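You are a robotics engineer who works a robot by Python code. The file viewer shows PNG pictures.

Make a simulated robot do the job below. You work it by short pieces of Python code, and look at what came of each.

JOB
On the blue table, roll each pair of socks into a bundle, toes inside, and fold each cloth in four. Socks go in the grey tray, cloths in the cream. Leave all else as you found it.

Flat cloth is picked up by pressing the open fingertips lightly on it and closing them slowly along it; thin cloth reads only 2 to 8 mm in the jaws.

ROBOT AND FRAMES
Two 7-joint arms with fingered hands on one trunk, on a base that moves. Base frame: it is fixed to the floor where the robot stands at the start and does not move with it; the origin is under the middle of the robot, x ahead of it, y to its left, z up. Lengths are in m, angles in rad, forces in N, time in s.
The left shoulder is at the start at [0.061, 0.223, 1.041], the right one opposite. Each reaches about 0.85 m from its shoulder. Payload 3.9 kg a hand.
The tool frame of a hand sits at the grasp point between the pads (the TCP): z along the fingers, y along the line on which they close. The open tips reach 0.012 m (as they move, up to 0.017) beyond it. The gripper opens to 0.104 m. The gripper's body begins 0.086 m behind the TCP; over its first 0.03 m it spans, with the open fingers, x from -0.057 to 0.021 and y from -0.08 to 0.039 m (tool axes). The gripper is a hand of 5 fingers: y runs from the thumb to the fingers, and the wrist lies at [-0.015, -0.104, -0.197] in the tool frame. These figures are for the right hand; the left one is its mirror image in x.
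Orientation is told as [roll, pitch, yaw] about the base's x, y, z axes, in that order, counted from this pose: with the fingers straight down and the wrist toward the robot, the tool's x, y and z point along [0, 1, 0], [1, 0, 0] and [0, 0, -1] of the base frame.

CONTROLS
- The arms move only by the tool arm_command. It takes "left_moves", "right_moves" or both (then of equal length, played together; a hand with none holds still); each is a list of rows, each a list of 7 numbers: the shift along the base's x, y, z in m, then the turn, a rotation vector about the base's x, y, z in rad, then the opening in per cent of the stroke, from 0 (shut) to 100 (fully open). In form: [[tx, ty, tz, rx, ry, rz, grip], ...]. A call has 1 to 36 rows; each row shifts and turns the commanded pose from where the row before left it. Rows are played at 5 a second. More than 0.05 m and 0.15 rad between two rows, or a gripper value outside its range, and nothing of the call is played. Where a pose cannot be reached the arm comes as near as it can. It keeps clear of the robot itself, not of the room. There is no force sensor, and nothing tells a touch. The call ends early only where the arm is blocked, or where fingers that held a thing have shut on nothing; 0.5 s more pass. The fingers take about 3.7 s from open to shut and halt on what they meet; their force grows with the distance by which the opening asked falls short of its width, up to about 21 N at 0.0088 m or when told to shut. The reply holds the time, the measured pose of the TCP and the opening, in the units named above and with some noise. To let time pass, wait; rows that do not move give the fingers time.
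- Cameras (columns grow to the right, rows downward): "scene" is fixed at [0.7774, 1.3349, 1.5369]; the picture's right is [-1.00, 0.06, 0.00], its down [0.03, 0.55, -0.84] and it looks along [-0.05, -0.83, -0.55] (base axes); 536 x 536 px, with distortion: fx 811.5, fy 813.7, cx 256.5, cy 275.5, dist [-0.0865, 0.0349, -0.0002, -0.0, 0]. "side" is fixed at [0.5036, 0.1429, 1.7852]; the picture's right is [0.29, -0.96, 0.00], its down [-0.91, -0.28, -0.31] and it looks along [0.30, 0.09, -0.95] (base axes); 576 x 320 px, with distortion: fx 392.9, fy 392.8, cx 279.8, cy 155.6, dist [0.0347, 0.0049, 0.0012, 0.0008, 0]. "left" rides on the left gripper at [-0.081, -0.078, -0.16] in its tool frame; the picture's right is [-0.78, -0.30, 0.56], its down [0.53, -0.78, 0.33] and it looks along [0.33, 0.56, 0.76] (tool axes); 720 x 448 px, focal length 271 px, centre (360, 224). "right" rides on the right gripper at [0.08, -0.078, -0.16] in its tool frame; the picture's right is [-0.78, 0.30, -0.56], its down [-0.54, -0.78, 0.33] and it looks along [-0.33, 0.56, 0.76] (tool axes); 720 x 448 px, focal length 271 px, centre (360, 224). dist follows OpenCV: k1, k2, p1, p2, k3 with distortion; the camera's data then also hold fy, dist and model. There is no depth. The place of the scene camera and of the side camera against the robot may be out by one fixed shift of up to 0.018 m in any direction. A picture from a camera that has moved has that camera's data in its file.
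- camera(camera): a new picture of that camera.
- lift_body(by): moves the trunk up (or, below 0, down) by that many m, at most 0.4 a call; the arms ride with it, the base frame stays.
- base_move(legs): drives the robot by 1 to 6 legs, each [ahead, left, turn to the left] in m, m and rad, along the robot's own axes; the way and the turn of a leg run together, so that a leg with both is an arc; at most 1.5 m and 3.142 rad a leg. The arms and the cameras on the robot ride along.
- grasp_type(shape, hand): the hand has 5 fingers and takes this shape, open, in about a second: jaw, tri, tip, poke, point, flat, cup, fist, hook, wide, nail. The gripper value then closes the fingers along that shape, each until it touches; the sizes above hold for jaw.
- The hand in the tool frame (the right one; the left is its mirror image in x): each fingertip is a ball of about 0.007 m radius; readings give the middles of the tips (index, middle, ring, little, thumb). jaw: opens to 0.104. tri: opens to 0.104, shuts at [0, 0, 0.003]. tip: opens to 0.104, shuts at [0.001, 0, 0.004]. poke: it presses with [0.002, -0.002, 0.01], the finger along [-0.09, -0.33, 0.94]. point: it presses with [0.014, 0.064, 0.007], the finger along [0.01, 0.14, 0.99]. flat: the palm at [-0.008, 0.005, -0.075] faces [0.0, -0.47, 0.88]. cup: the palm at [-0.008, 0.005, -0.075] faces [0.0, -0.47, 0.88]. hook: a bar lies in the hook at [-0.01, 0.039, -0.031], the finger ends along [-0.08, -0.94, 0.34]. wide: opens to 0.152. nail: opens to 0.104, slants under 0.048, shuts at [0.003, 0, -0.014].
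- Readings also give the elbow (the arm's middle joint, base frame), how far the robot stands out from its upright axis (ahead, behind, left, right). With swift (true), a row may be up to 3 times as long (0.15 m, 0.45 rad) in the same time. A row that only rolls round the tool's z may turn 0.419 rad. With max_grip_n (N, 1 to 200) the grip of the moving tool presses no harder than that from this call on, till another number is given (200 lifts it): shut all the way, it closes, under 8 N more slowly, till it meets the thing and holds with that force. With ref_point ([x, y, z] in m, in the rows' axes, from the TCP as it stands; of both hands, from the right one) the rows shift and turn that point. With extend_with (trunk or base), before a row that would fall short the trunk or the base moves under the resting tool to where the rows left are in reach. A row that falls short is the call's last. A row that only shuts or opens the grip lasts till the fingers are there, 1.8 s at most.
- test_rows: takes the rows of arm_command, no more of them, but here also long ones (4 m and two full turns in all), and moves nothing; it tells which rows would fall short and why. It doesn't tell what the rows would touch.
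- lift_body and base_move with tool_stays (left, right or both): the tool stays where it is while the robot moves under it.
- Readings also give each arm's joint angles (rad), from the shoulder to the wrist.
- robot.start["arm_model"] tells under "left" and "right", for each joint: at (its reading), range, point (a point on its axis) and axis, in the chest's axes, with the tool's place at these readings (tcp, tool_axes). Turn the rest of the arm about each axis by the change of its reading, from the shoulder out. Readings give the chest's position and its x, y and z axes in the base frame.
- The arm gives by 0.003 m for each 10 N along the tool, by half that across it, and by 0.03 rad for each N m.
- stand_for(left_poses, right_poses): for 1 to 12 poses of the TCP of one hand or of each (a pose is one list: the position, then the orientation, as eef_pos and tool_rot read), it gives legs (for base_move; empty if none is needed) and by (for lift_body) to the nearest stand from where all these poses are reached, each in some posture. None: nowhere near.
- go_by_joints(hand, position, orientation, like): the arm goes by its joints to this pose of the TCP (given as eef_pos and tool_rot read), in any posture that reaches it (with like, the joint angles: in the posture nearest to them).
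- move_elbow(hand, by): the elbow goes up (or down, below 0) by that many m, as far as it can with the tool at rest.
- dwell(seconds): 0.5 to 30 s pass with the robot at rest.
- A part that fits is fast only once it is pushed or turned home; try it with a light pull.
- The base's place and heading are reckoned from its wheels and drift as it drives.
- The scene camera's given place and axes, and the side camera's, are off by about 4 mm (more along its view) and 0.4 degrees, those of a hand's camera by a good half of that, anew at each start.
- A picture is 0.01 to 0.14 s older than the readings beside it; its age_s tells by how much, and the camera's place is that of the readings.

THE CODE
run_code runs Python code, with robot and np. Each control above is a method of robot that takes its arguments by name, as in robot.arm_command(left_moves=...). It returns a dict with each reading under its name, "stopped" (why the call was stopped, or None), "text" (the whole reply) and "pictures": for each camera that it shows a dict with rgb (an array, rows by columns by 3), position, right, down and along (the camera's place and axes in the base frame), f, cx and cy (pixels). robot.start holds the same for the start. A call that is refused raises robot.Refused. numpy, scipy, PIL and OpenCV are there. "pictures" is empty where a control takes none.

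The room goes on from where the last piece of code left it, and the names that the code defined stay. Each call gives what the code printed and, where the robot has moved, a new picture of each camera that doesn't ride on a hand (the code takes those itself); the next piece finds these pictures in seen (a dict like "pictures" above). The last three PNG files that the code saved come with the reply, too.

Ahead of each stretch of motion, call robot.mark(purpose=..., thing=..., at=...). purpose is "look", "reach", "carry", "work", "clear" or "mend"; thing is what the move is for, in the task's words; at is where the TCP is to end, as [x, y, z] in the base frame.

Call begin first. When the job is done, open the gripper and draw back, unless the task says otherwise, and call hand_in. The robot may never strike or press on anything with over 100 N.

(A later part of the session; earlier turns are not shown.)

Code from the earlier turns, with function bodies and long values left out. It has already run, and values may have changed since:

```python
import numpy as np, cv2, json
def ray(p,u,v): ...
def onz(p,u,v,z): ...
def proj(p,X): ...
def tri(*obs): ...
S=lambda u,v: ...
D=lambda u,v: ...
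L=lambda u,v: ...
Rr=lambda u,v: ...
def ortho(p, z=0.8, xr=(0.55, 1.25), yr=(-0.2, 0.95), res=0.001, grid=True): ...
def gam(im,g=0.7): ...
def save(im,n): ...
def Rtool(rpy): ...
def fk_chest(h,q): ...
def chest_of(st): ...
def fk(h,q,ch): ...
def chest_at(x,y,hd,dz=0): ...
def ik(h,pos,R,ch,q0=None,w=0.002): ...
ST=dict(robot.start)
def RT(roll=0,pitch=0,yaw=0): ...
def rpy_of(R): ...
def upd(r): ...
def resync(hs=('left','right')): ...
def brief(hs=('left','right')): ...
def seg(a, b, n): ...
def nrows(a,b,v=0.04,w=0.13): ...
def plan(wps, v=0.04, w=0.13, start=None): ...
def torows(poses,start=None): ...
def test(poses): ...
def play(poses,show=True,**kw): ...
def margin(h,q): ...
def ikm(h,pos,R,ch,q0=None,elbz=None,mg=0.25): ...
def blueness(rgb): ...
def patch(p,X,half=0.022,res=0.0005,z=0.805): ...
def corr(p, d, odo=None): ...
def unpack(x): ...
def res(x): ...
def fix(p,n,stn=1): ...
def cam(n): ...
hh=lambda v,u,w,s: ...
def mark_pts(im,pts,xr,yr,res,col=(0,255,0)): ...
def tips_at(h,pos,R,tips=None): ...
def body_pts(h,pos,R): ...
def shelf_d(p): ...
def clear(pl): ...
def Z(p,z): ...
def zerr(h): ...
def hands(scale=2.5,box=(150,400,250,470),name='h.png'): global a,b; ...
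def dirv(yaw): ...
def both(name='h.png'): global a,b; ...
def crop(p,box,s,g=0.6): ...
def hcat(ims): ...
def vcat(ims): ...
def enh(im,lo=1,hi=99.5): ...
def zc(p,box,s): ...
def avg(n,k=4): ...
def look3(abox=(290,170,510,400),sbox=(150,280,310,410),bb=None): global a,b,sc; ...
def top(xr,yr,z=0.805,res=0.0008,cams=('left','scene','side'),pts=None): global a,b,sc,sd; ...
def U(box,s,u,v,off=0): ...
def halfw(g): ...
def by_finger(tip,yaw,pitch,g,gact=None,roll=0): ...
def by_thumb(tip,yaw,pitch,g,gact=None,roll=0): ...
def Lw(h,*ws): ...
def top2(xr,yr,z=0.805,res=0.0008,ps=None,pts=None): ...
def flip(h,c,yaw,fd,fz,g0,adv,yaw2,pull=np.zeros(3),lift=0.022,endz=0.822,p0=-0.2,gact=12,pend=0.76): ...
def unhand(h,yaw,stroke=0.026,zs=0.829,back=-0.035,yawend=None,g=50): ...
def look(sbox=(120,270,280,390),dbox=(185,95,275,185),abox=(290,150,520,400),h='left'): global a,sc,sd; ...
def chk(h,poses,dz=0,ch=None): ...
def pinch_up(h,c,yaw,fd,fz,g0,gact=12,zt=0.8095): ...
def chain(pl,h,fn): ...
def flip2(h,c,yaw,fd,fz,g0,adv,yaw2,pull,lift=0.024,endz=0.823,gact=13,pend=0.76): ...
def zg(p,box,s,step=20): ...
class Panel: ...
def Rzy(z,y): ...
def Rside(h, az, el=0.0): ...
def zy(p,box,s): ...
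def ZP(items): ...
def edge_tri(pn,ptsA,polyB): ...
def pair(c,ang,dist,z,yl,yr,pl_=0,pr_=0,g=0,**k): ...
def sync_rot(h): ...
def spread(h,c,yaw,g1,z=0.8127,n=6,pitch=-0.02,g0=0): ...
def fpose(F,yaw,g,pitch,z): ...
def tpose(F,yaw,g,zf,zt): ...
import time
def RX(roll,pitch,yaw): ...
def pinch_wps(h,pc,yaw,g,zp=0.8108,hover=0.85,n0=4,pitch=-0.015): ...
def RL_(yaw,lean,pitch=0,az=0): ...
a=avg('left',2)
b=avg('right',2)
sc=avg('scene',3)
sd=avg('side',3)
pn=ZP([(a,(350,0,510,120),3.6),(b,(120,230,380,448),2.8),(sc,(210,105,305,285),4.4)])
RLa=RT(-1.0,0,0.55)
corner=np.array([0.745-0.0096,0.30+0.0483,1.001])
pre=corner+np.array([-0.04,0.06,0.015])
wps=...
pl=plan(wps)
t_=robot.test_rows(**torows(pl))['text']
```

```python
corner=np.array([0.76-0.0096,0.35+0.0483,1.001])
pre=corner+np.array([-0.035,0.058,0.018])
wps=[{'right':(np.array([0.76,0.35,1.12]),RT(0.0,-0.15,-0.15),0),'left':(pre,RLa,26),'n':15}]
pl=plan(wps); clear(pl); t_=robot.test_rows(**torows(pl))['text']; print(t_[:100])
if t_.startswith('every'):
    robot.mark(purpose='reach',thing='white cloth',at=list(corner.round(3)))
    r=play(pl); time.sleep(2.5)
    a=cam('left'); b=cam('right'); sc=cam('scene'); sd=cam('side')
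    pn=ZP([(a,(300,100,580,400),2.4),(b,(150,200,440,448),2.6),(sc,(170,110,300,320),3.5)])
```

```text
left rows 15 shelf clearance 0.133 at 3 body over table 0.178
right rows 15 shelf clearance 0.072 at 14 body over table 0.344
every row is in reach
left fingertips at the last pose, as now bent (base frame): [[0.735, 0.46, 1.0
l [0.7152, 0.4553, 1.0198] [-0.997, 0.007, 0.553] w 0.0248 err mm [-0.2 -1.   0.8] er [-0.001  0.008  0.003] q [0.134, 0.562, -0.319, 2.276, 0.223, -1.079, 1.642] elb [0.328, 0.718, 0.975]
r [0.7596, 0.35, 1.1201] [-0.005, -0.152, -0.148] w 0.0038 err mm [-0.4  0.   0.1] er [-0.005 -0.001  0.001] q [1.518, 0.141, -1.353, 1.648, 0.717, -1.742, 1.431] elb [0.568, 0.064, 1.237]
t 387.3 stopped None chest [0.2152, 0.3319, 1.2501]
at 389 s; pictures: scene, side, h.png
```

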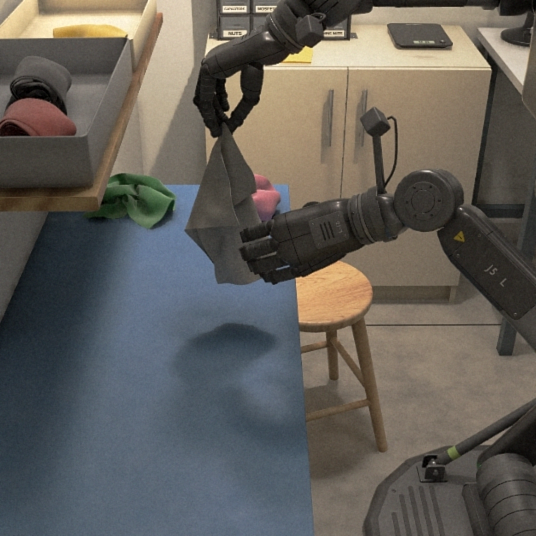

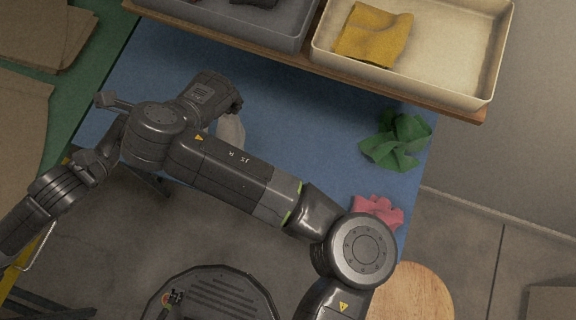

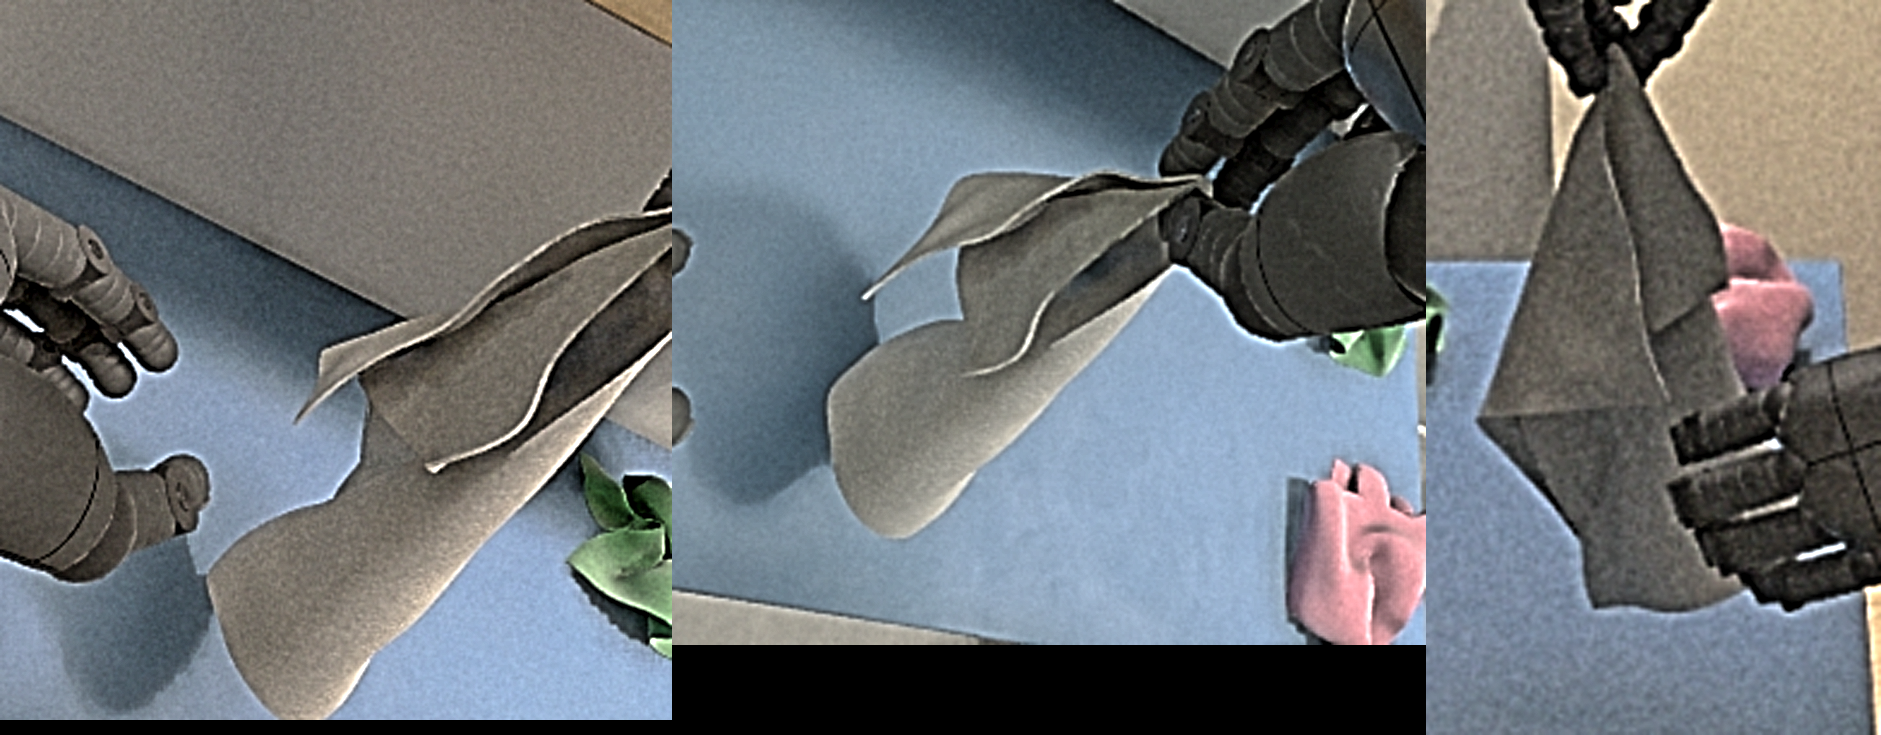

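```python
print('corner',pn.tri((295,423),(865,298),(1668,402)))
print('fold',pn.tri((320,352),(958,180),(1478,418)))
print('side2',pn.tri((430,468),(965,375),(1725,288)))
edge_tri(pn,[(1650,360),(1640,300),(1632,250),(1612,185)],[(295,423),(330,385),(380,355),(440,330),(500,285),(545,245),(600,220),(670,212)])
ims=[]
for i in range(4):
    time.sleep(0.2); ims.append(zy(cam('left'),(400,220,500,310),4))
save(hcat(ims),'o.png')
```

```text
corner (array([0.7438, 0.4034, 1.0064]), [0.0016, 0.0008, 0.001])
fold (array([0.8106, 0.3798, 0.983 ]), [0.0013, 0.0064, 0.0069])
side2 (array([0.7213, 0.3746, 1.0386]), [0.0011, 0.0008, 0.001])
(1650, 360) [324. 391.] (array([0.7502, 0.4002, 1.0218]), [0.0001, 0.0001])
(1640, 300) [378. 356.] (array([0.7533, 0.394 , 1.0436]), [0.0001, 0.0001])
(1632, 250) [435. 332.] (array([0.7557, 0.3851, 1.0599]), [0.0002, 0.0002])
(1612, 185) [508. 278.] (array([0.7625, 0.3779, 1.0831]), [0.0002, 0.0002])
at 389 s; pictures: o.png
```

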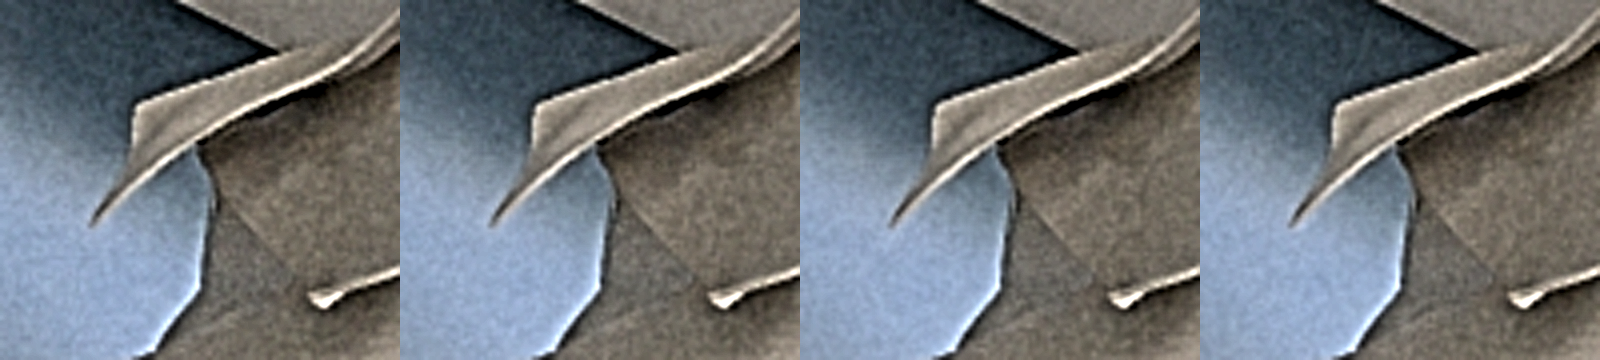

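```python
RLb=RT(-1.0,0,0.85)
tgt=np.array([0.7612,0.3975,1.0150])
wps=Lw('left',((tgt+[-0.040,0.022,-0.003],RLb,20),4),((tgt,RLb,20),4),((tgt,RLb,0),5),((tgt,RLb,0),1))
pl=plan(wps); t_=robot.test_rows(**torows(pl))['text']; print(t_[:100])
if t_.startswith('every'):
    r=play(pl,max_grip_n=10); print(ST['left_fingertips'])
    a=cam('left'); b=cam('right'); sc=cam('scene')
    pn=ZP([(a,(300,150,520,400),2.8),(b,(150,200,440,448),2.6),(sc,(170,110,300,320),3.5)])
```

```text
every row is in reach
left fingertips at the last pose, as now bent (base frame): [[0.779, 0.408, 1.
l [0.7608, 0.3967, 1.0159] [-0.997, 0.004, 0.853] w 0.0 err mm [-0.4 -0.8  0.9] er [-0.001  0.005  0.003] q [0.3, 0.225, -0.552, 2.107, -0.314, -1.33, 1.852] elb [0.378, 0.609, 0.947]
t 395.6 stopped None chest [0.2156, 0.3313, 1.2494]
[[-0.0064, 0.0058, 0.0055], [0.0112, 0.002, 0.0047], [0.0279, -0.0003, 0.0003], [0.0428, 0.0026, -0.0117], [0.0014, -0.0068, 0.0039]]
at 396 s; pictures: scene, side, h.png
```

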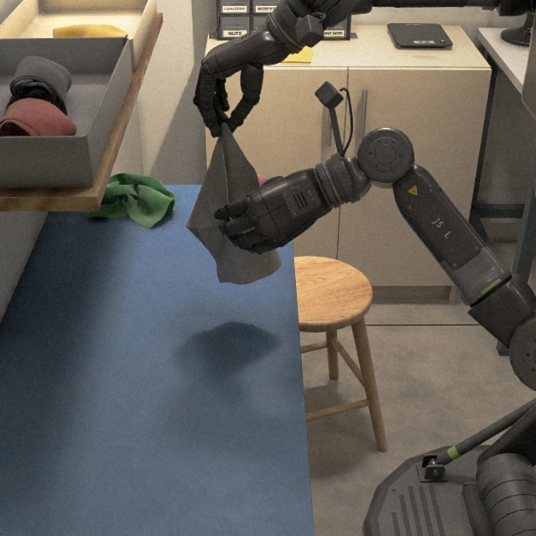

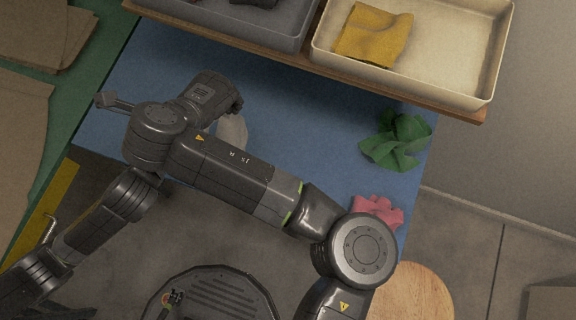

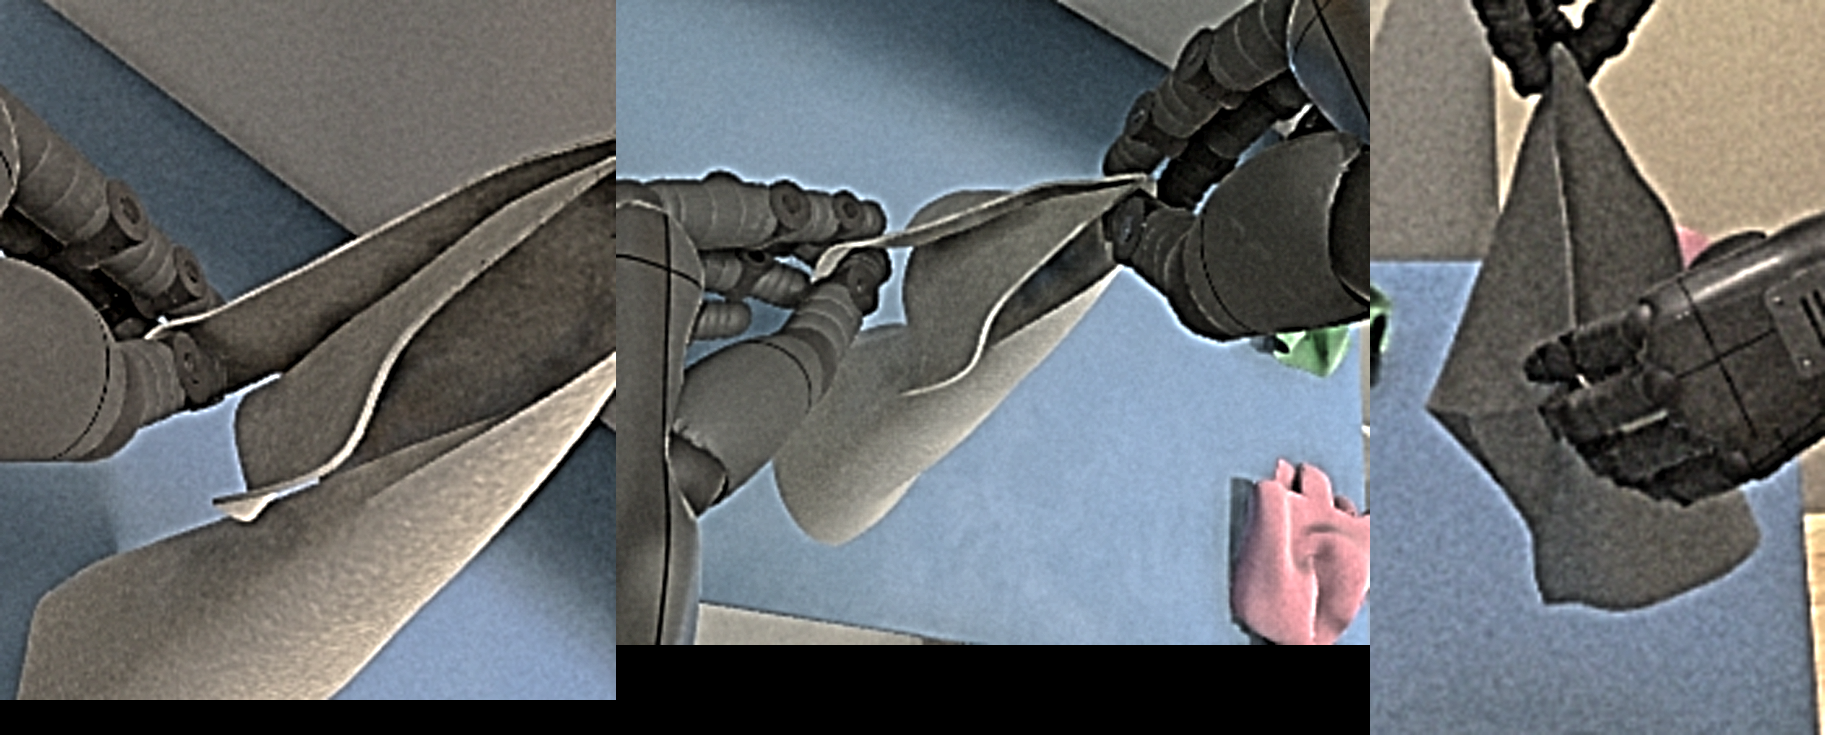

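```python
wps=[{'left':(np.array([0.752,0.432,1.055]),RT(-0.8,-0.05,0.55),0),'right':(np.array([0.753,0.338,1.115]),RT(0.27,-0.13,-0.12),0),'n':4},
     {'left':(np.array([0.745,0.44,1.105]),RT(-0.55,-0.1,0.3),0),'right':(np.array([0.745,0.331,1.11]),RT(0.52,-0.1,-0.1),0),'n':3},
     {'left':(np.array([0.74,0.43,1.17]),RT(-0.1,-0.1,0.0),0),'right':(np.array([0.725,0.365,1.085]),RT(0.95,-0.1,-0.1),0),'n':5},
     {'right':(np.array([0.723,0.366,1.08]),RT(0.95,-0.1,-0.1),22),'n':4},
     {'right':(np.array([0.705,0.30,1.06]),RT(1.0,-0.05,-0.2),24),'n':2},
     {'right':(np.array([0.695,0.27,0.99]),RT(1.0,0,-0.3),24),'n':3}]
pl=plan(wps); clear(pl); t_=robot.test_rows(**torows(pl))['text']; print(t_[:300])
print([round(float(np.linalg.norm(l[0]-r_[0])),3) for l,r_ in zip(pl['left'],pl['right'])])
if t_.startswith('every'):
    robot.mark(purpose='work',thing='white cloth',at=[0.74,0.43,1.17])
    r=play(pl); time.sleep(2.5)
    a=cam('left'); b=cam('right'); sc=cam('scene')
    pn=ZP([(a,(300,200,620,448),2.2),(b,(100,60,440,400),2.1),(sc,(170,90,310,340),3)])
```

```text
left rows 21 shelf clearance 0.094 at 11 body over table 0.209
right rows 21 shelf clearance 0.073 at 0 body over table 0.171
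every row is in reach
left fingertips at the last pose, as now bent (base frame): [[0.745, 0.422, 1.167], [0.742, 0.44, 1.166], [0.74, 0.457, 1.168], [0.741, 0.473, 1.179], [0.733, 0.43, 1.166]]
right fingertips at the last pose, as now bent (base frame): [[0.705, 0.274, 0.993], [0.7, 0.265, 0.98], 
[0.111, 0.109, 0.109, 0.112, 0.107, 0.107, 0.109, 0.101, 0.097, 0.096, 0.1, 0.108, 0.109, 0.11, 0.111, 0.112, 0.142, 0.174, 0.197, 0.221, 0.245]
l [0.7401, 0.4287, 1.1712] [-0.096, -0.098, 0.002] w 0.0 err mm [ 0.1 -1.3  1.2] er [0.004 0.002 0.002] q [1.222, 0.513, -0.752, 1.99, 0.761, -1.887, 1.018] elb [0.55, 0.687, 1.163]
r [0.6945, 0.27, 0.9905] [0.993, -0.002, -0.3] w 0.0246 err mm [-0.5  0.   0.5] er [-0.007  0.    -0.   ] q [0.586, 0.77, -0.988, 2.126, 0.243, -0.785, 1.941] elb [0.378, -0.117, 1.05]
t 401.2 stopped None chest [0.2153, 0.3304, 1.2495]
at 404 s; pictures: scene, side, h.png
```

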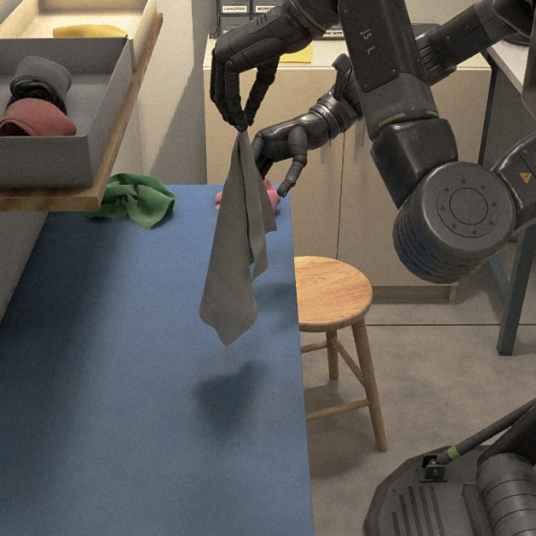

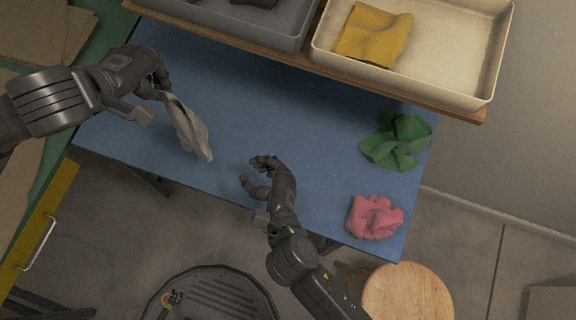

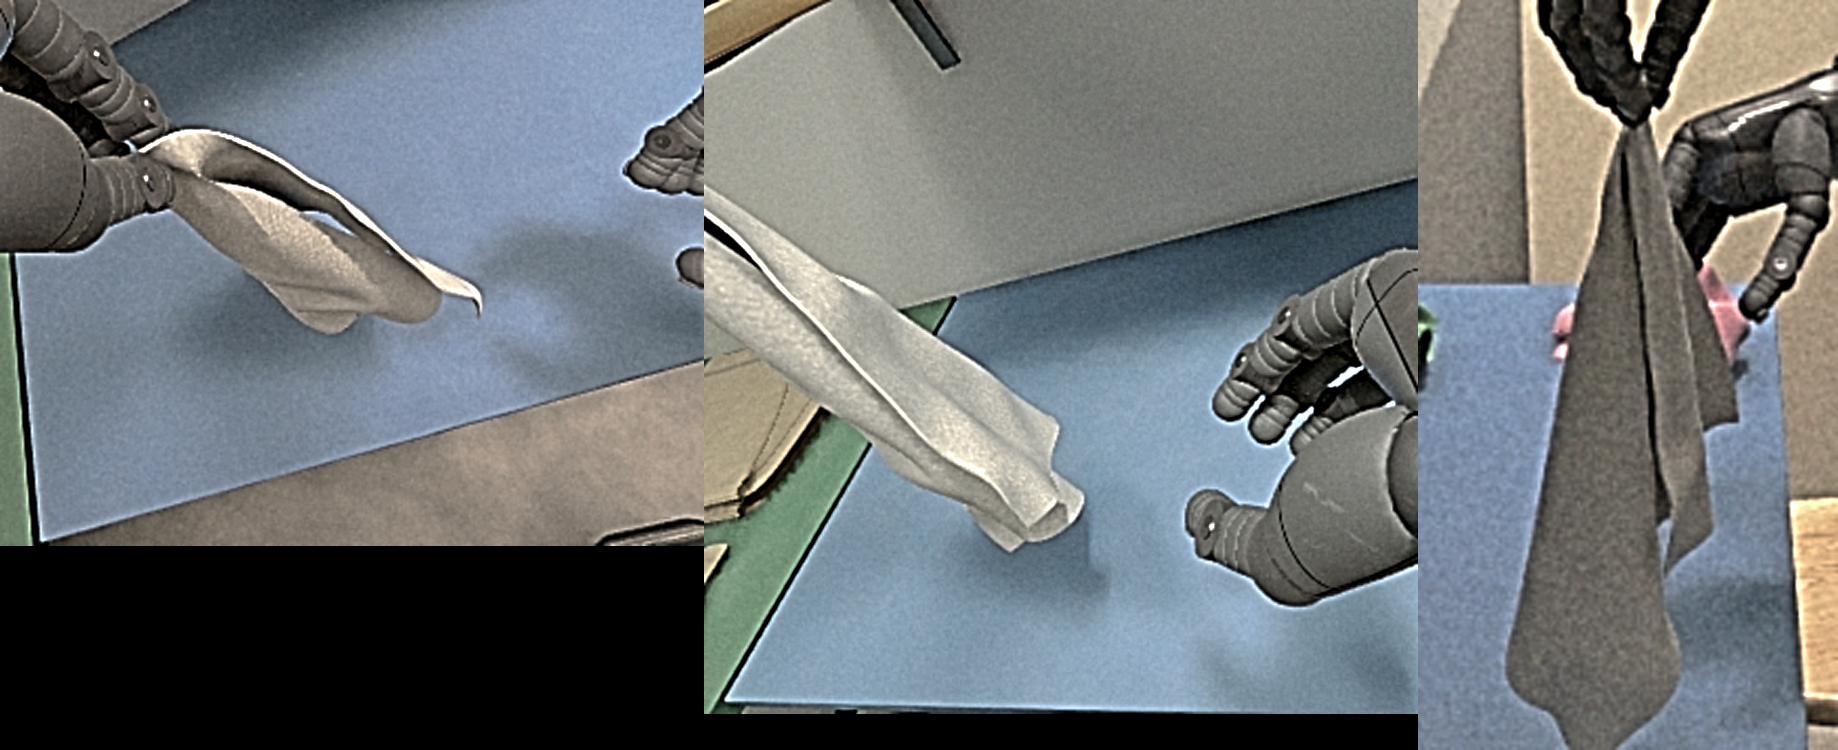

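```python
time.sleep(1)
a=avg('left',3); b=avg('right',3); sc=avg('scene',3); sd=avg('side',3)
pn=ZP([(a,(420,280,540,360),5),(b,(190,220,300,330),5),(sc,(240,170,290,290),5.5),(sd,(170,110,225,170),9)])
```

```text
at 404 s; pictures: h.png
```

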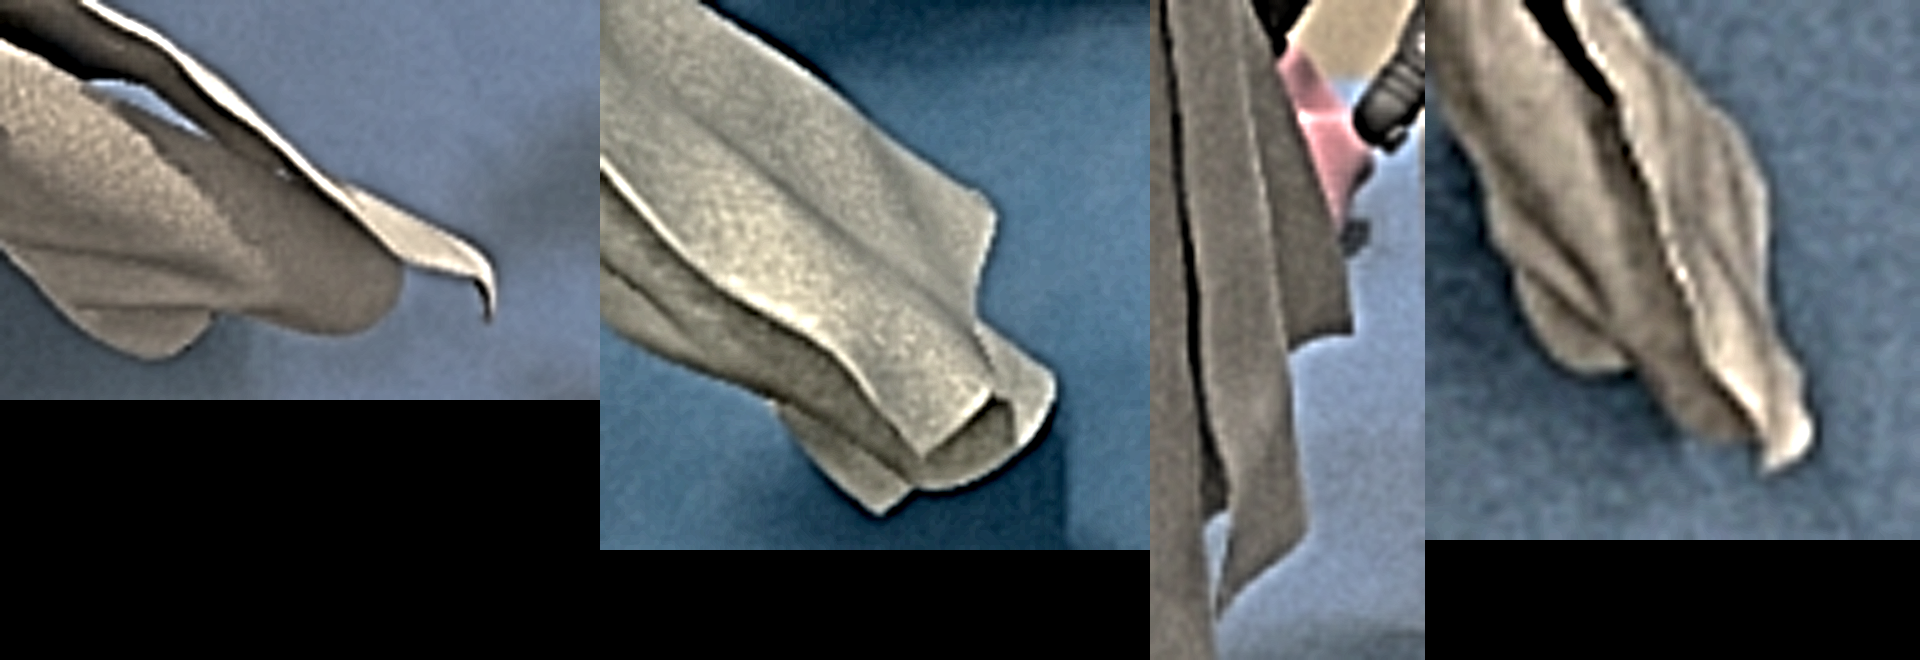

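```python
print('corner',pn.tri((487,322),(922,458),(1353,333),(1765,472)))
print('bend',pn.tri((490,275),(990,392),(1812,440)))
print('other corner',pn.tri((1012,447),(1217,615)))
print('lobe',pn.tri((402,280),(1055,385)))
print('lobe2',pn.tri((345,335),(915,492),(1305,540)))
print('right fold',pn.tri((995,215),(1768,200)))
edge_tri(pn,[(900,432),(870,390),(835,350),(760,300),(690,250)],[(487,322),(478,280),(440,268),(400,255),(350,210),(300,165),(240,110),(180,60),(130,25),(80,0)])
edge_tri(pn,[(900,432),(870,390),(835,350),(760,300),(690,250)],[(1353,333),(1348,280),(1335,220),(1310,150),(1282,70),(1250,0)])
```

```text
corner (array([0.69  , 0.3644, 0.9727]), [0.0003, 0.0012, 0.0004, 0.0012])
bend (array([0.7004, 0.3574, 0.97  ]), [0.0024, 0.0009, 0.0018])
other corner (array([0.7248, 0.3987, 0.9108]), [0.0019, 0.0019])
lobe (array([0.715 , 0.3735, 0.9365]), [0.0065, 0.0065])
lobe2 (array([0.7035, 0.3976, 0.934 ]), [0.0024, 0.0023, 0.0015])
right fold (array([0.766 , 0.3969, 0.9385]), [0.0001, 0.0001])
(900, 432) [486. 317.] (array([0.6902, 0.3642, 0.9809]), [0.0, 0.0])
(870, 390) [482. 298.] (array([0.6923, 0.363 , 0.9913]), [0.0001, 0.0001])
(835, 350) [478. 280.] (array([0.6939, 0.3619, 1.0017]), [0.0, 0.0])
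(760, 300) [435. 266.] (array([0.6971, 0.3676, 1.0134]), [0.0, 0.0])
(690, 250) [396. 251.] (array([0.7002, 0.3723, 1.0244]), [0.0, 0.0])
(900, 432) [1351.  311.] (array([0.691 , 0.3655, 0.9795]), [0.0, 0.0])
(870, 390) [1345.  268.] (array([0.6926, 0.3633, 0.9908]), [0.0001, 0.0001])
(835, 350) [1338.  232.] (array([0.6945, 0.363 , 1.0006]), [0.0001, 0.0001])
(760, 300) [1328.  200.] (array([0.6975, 0.3683, 1.0128]), [0.0001, 0.0001])
(690, 250) [1316.  168.] (array([0.7006, 0.3727, 1.0241]), [0.0001, 0.0001])
at 404 s; pictures: none, as the robot has not moved
```

```python
RRb=RT(1.0,0,-0.85)
tgt=np.array([0.7045,0.3635,0.9865])
wps=Lw('right',((tgt+[-0.040,-0.030,0.003],RRb,26),5),((tgt,RRb,26),4),((tgt+[0.001,-0.001,0],RRb,0),6),((tgt+[0.001,-0.001,0],RRb,0),1))
pl=plan(wps); t_=robot.test_rows(**torows(pl))['text']; print(t_[:300])
if t_.startswith('every'):
    robot.mark(purpose='reach',thing='white cloth',at=list(tgt.round(3)))
    r=play(pl,max_grip_n=10); print(ST['right_fingertips'])
    a=cam('left'); b=cam('right'); sc=cam('scene')
    pn=ZP([(a,(400,240,580,390),4),(b,(200,170,420,400),3),(sc,(200,150,320,320),4)])
```

```text
every row is in reach
right fingertips at the last pose, as now bent (base frame): [[0.723, 0.352, 0.99], [0.716, 0.346, 0.976], [0.707, 0.338, 0.963], [0.695, 0.324, 0.957], [0.694, 0.379, 0.985]]
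r [0.7051, 0.3625, 0.9872] [0.997, -0.003, -0.845] w 0.0 err mm [-0.4  0.   0.7] er [-0.004  0.     0.005] q [0.468, 0.145, -1.059, 1.981, -0.482, -1.485, 2.194] elb [0.396, 0.069, 0.962]
t 410.3 stopped None chest [0.2153, 0.3316, 1.2491]
[[0.0071, 0.0047, 0.0051], [-0.0111, 0.0036, 0.004], [-0.0278, 0.0001, 0.0001], [-0.0431, 0.0018, -0.0111], [0.0001, -0.0069, 0.0041]]
at 411 s; pictures: scene, side, h.png
```

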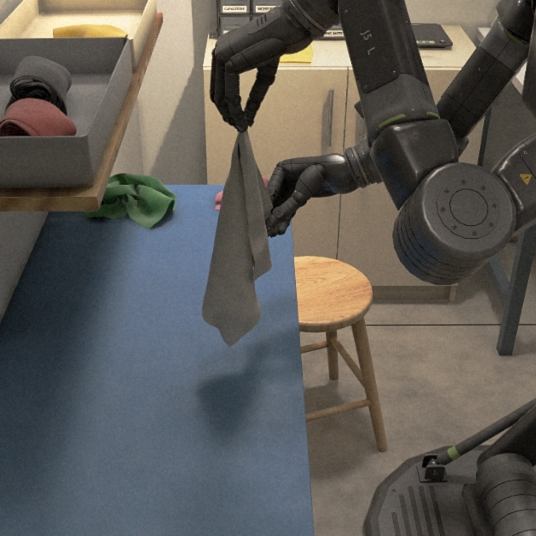

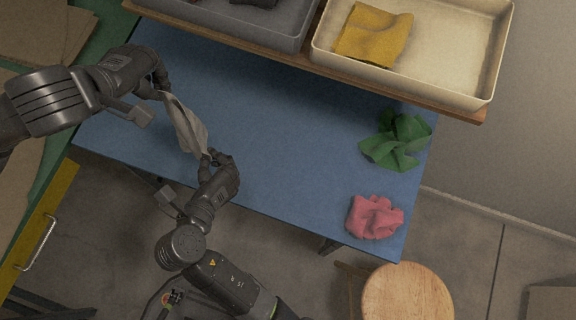

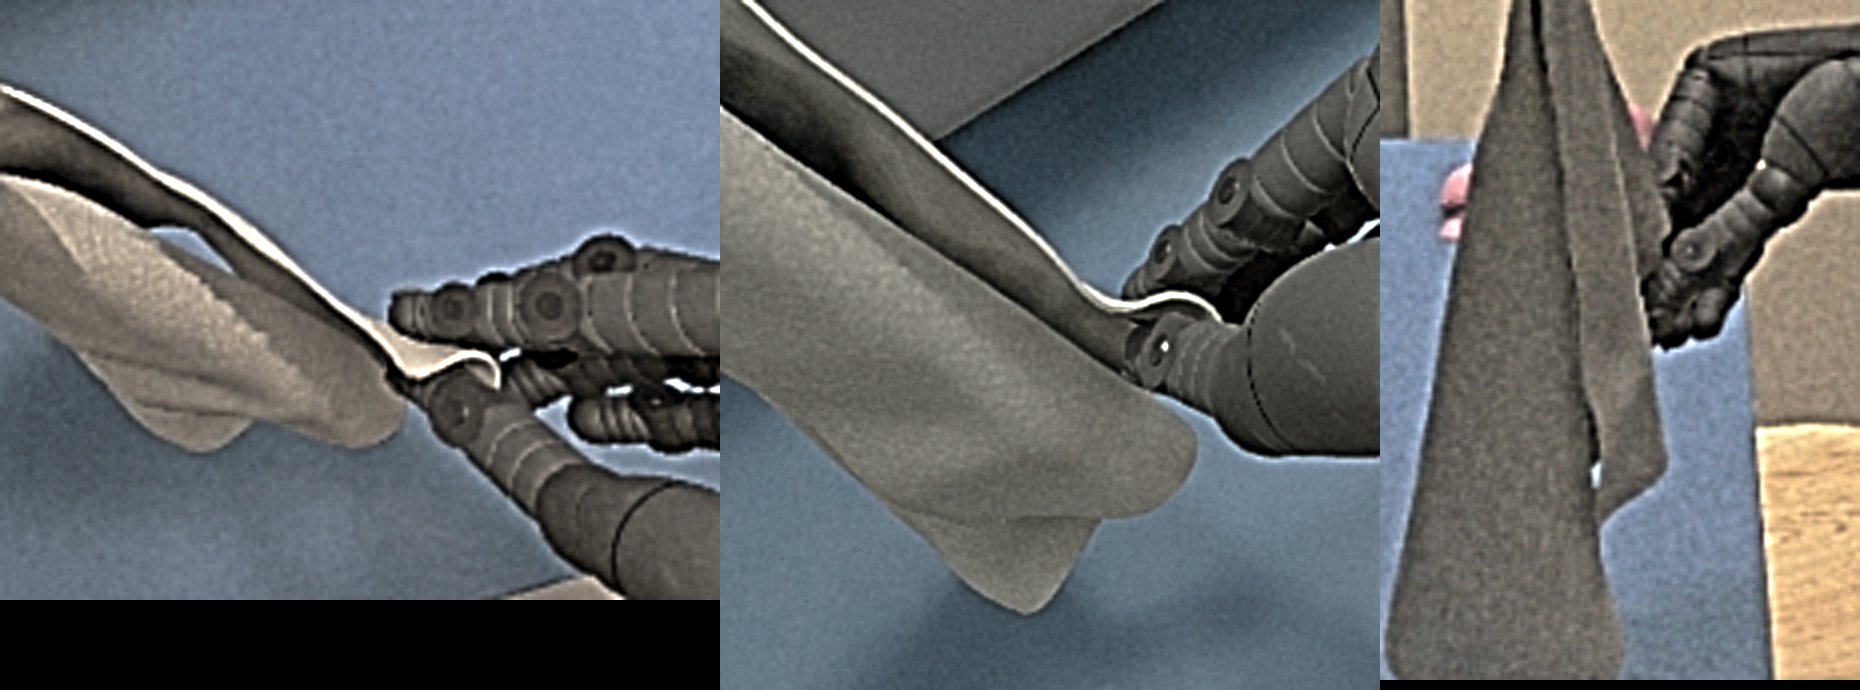

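```python
def two(c,dist,z,pitch=-0.15,roll=0.22,ang=-0.055,g=0,**k):
    u=np.array([np.sin(ang),-np.cos(ang),0]); c=np.array([c[0],c[1],z])
    return dict({'left':(c-u*dist/2,RT(-roll,pitch,ang),g),'right':(c+u*dist/2,RT(roll,pitch,ang),g)},**k)
wps=[{'left':(np.array([0.725,0.468,1.125]),RT(-0.16,-0.12,-0.03),0),'right':(np.array([0.70,0.313,1.015]),RT(0.62,-0.08,-0.45),0),'n':5},
     two((0.705,0.39),0.198,1.06,n=5)]
pl=plan(wps); clear(pl); t_=robot.test_rows(**torows(pl))['text']; print(t_[:100])
print([round(float(np.linalg.norm(l[0]-r_[0])),3) for l,r_ in zip(pl['left'],pl['right'])])
if t_.startswith('every'):
    robot.mark(purpose='work',thing='white cloth',at=[0.705,0.39,1.06])
    r=play(pl); time.sleep(1.5)
    a=cam('left'); b=cam('right'); sc=cam('scene')
    pn=ZP([(a,(300,60,680,400),2),(b,(40,60,420,400),2),(sc,(200,150,330,380),3)])
```

```text
left rows 10 shelf clearance 0.097 at 0 body over table 0.279
right rows 10 shelf clearance 0.127 at 9 body over table 0.178
every row is in reach
left fingertips at the last pose, as now bent (base frame): [[0.714, 0.481, 1.
[0.192, 0.188, 0.186, 0.188, 0.192, 0.187, 0.185, 0.187, 0.191, 0.198]
l [0.7102, 0.4889, 1.0604] [-0.222, -0.147, -0.052] w 0.0 err mm [-0.2  0.   0.4] er [-0.002  0.003  0.003] q [0.777, 0.878, -0.665, 2.22, 0.74, -1.421, 1.014] elb [0.44, 0.788, 1.104]
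r [0.6991, 0.2911, 1.0606] [0.216, -0.147, -0.058] w 0.0 err mm [-0.5 -0.   0.6] er [-0.004  0.003 -0.004] q [0.976, 0.387, -0.972, 2.103, 0.445, -1.705, 1.243] elb [0.5, -0.015, 1.084]
t 413.5 stopped None chest [0.2154, 0.3317, 1.2489]
at 415 s; pictures: scene, side, h.png
```

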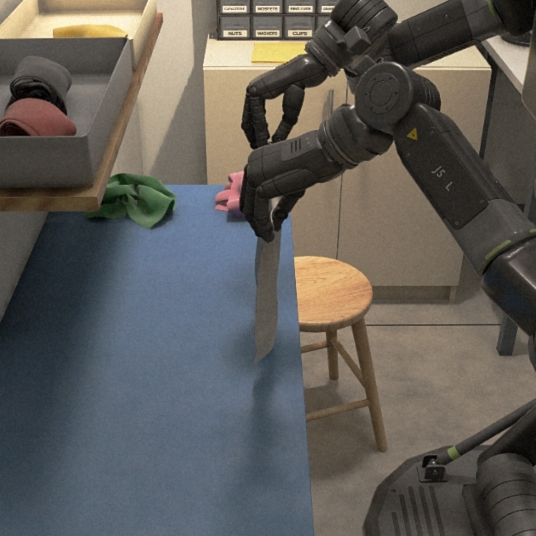

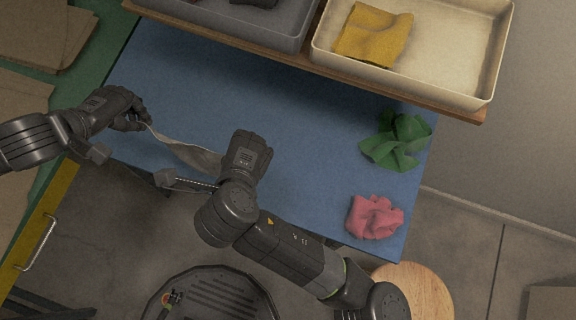

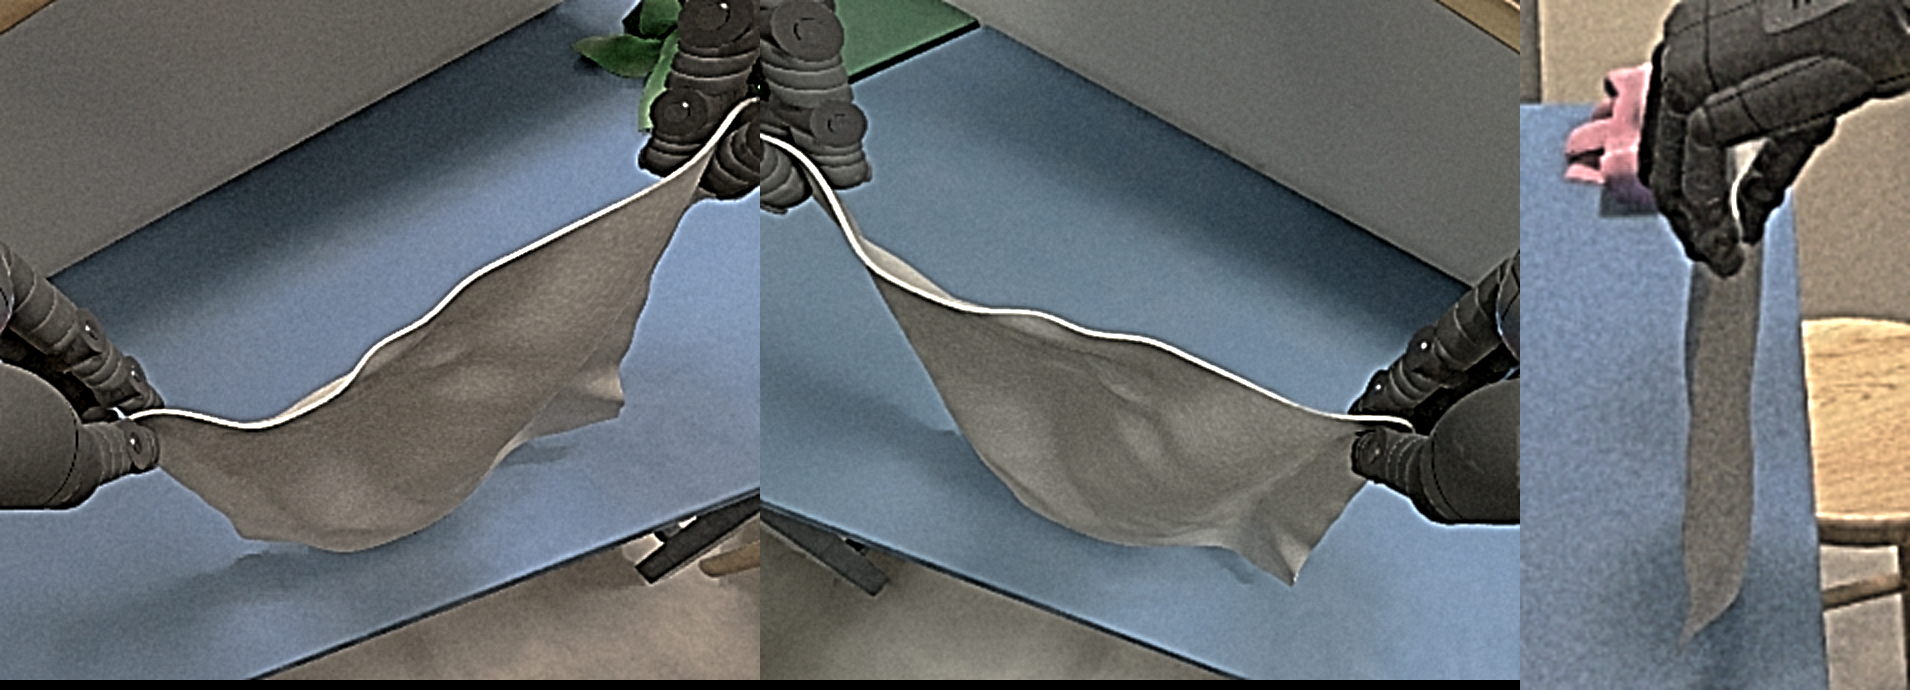

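```python
print('BR',pn.tri((622,415),(1293,585)))
print('BL',pn.tri((240,538),(1685,650)))
edge_tri(pn,[(200,420),(260,428),(330,395),(400,333),(480,272),(560,230),(640,192)],[(790,145),(830,200),(860,255),(900,287),(970,312),(1030,314),(1090,333),(1150,340),(1230,375),(1310,410),(1360,420)])
```

```text
BR (array([0.6983, 0.2633, 0.846 ]), [0.0008, 0.0008])
BL (array([0.7296, 0.4952, 0.8406]), [0.0019, 0.0019])
(200, 420) [834. 207.] (array([0.6954, 0.4645, 1.0659]), [0.0, 0.0])
(260, 428) [873. 266.] (array([0.6864, 0.4491, 1.0598]), [0.0, 0.0])
(330, 395) [873. 266.] (array([0.6714, 0.4301, 1.0884]), [0.0, 0.0])
(400, 333) [1092.  333.] (array([0.6979, 0.3941, 1.0511]), [0.0, 0.0])
(480, 272) [823. 191.] (array([0.6525, 0.4088, 1.1402]), [0.0, 0.0])
(560, 230) [820. 186.] (array([0.6473, 0.4022, 1.1492]), [0.0, 0.0])
(640, 192) [822. 189.] (array([0.6433, 0.3968, 1.1552]), [0.0, 0.0])
at 415 s; pictures: none, as the robot has not moved
```

```python
wps=[two((0.692,0.39),0.202,1.016,n=3),two((0.728,0.388),0.203,1.004,n=2),two((0.775,0.385),0.203,0.972,n=3),two((0.853,0.381),0.203,0.903,pitch=-0.25,n=5)]
pl=plan(wps); clear(pl); t_=robot.test_rows(**torows(pl))['text']; print(t_[:100])
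if t_.startswith('every'):
    robot.mark(purpose='work',thing='white cloth',at=[0.853,0.381,0.903])
    r=play(pl)
    a=avg('left',2); b=avg('right',2); sc=avg('scene',2); sd=avg('side',2)
    save(gam(hcat([a['rgb'],b['rgb']])),'h.png')
    top2((0.64,0.92),(0.22,0.56),z=0.802,res=0.0006,ps=(a,b,sc))
```

```text
left rows 13 shelf clearance 0.096 at 7 body over table 0.123
right rows 13 shelf clearance 0.095 at 7 body over table 0.123
every row is in reach
left fingertips at the last pose, as now bent (base frame): [[0.863, 0.475, 0.
l [0.8588, 0.4818, 0.9031] [-0.222, -0.244, -0.054] w 0.0 err mm [ 0.2 -0.5  0.1] er [-0.002  0.006  0.001] q [0.695, 0.597, -0.792, 1.513, 0.475, -0.831, 0.771] elb [0.461, 0.715, 1.045]
r [0.847, 0.2791, 0.9028] [0.216, -0.248, -0.054] w 0.0 err mm [-0.4 -0.6 -0.2] er [-0.004  0.002  0.   ] q [0.855, 0.309, -1.073, 1.421, 0.208, -0.979, 1.136] elb [0.484, 0.011, 1.049]
t 418.2 stopped None chest [0.2167, 0.3314, 1.2504]
at 418 s; pictures: scene, side, h.png, o.png
```

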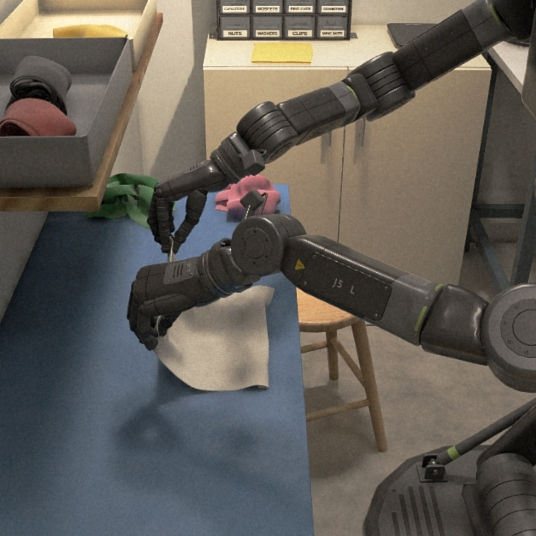

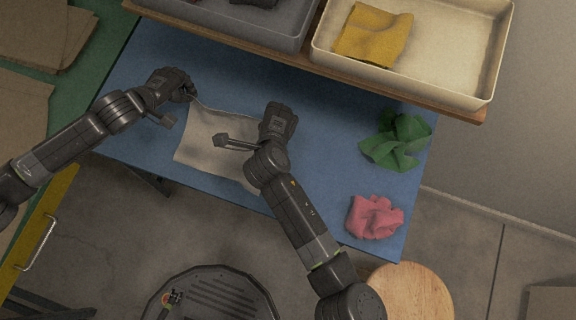

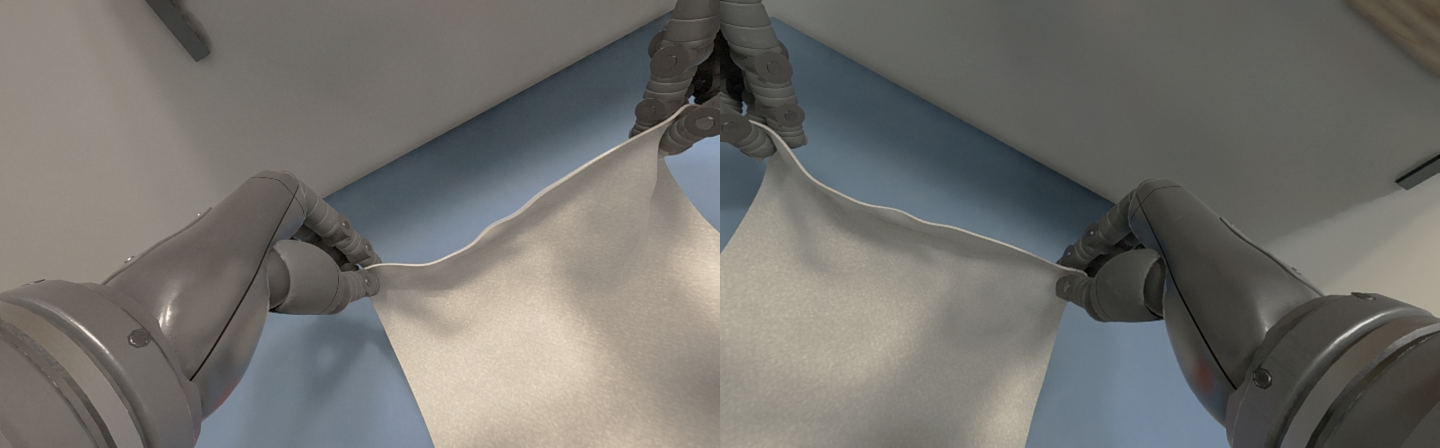

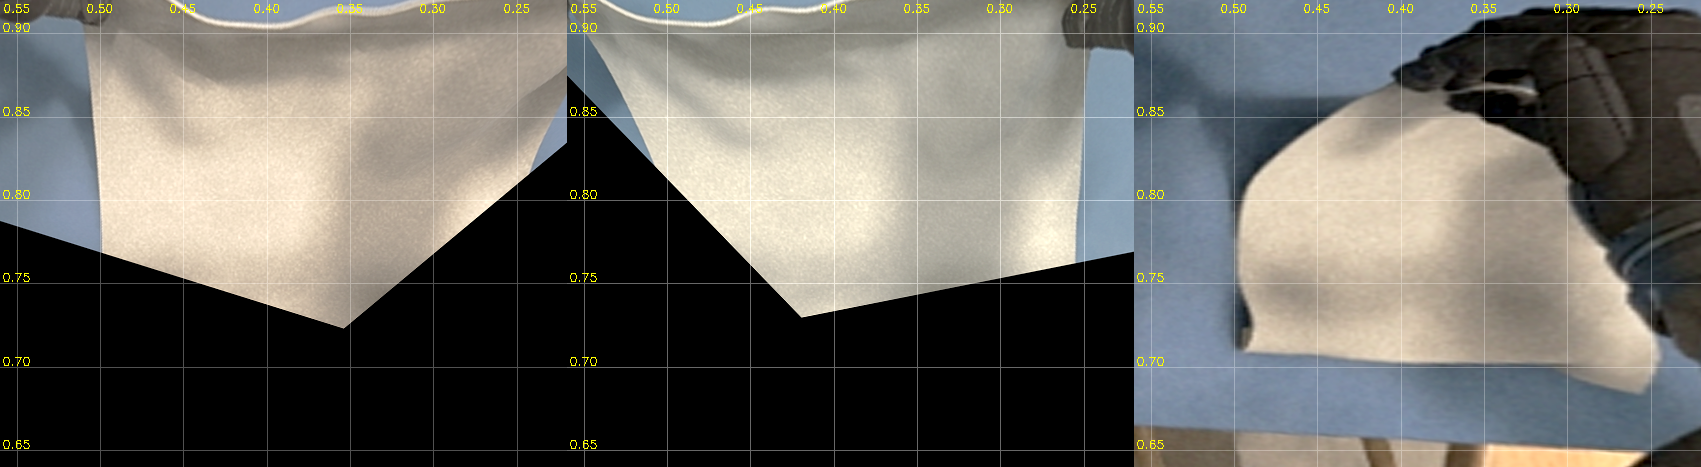

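```python
sc=avg('scene',8); sd=avg('side',8)
pn=ZP([(sc,(170,275,290,400),7),(sd,(160,110,280,200),8)])
```

```text
at 418 s; pictures: h.png
```

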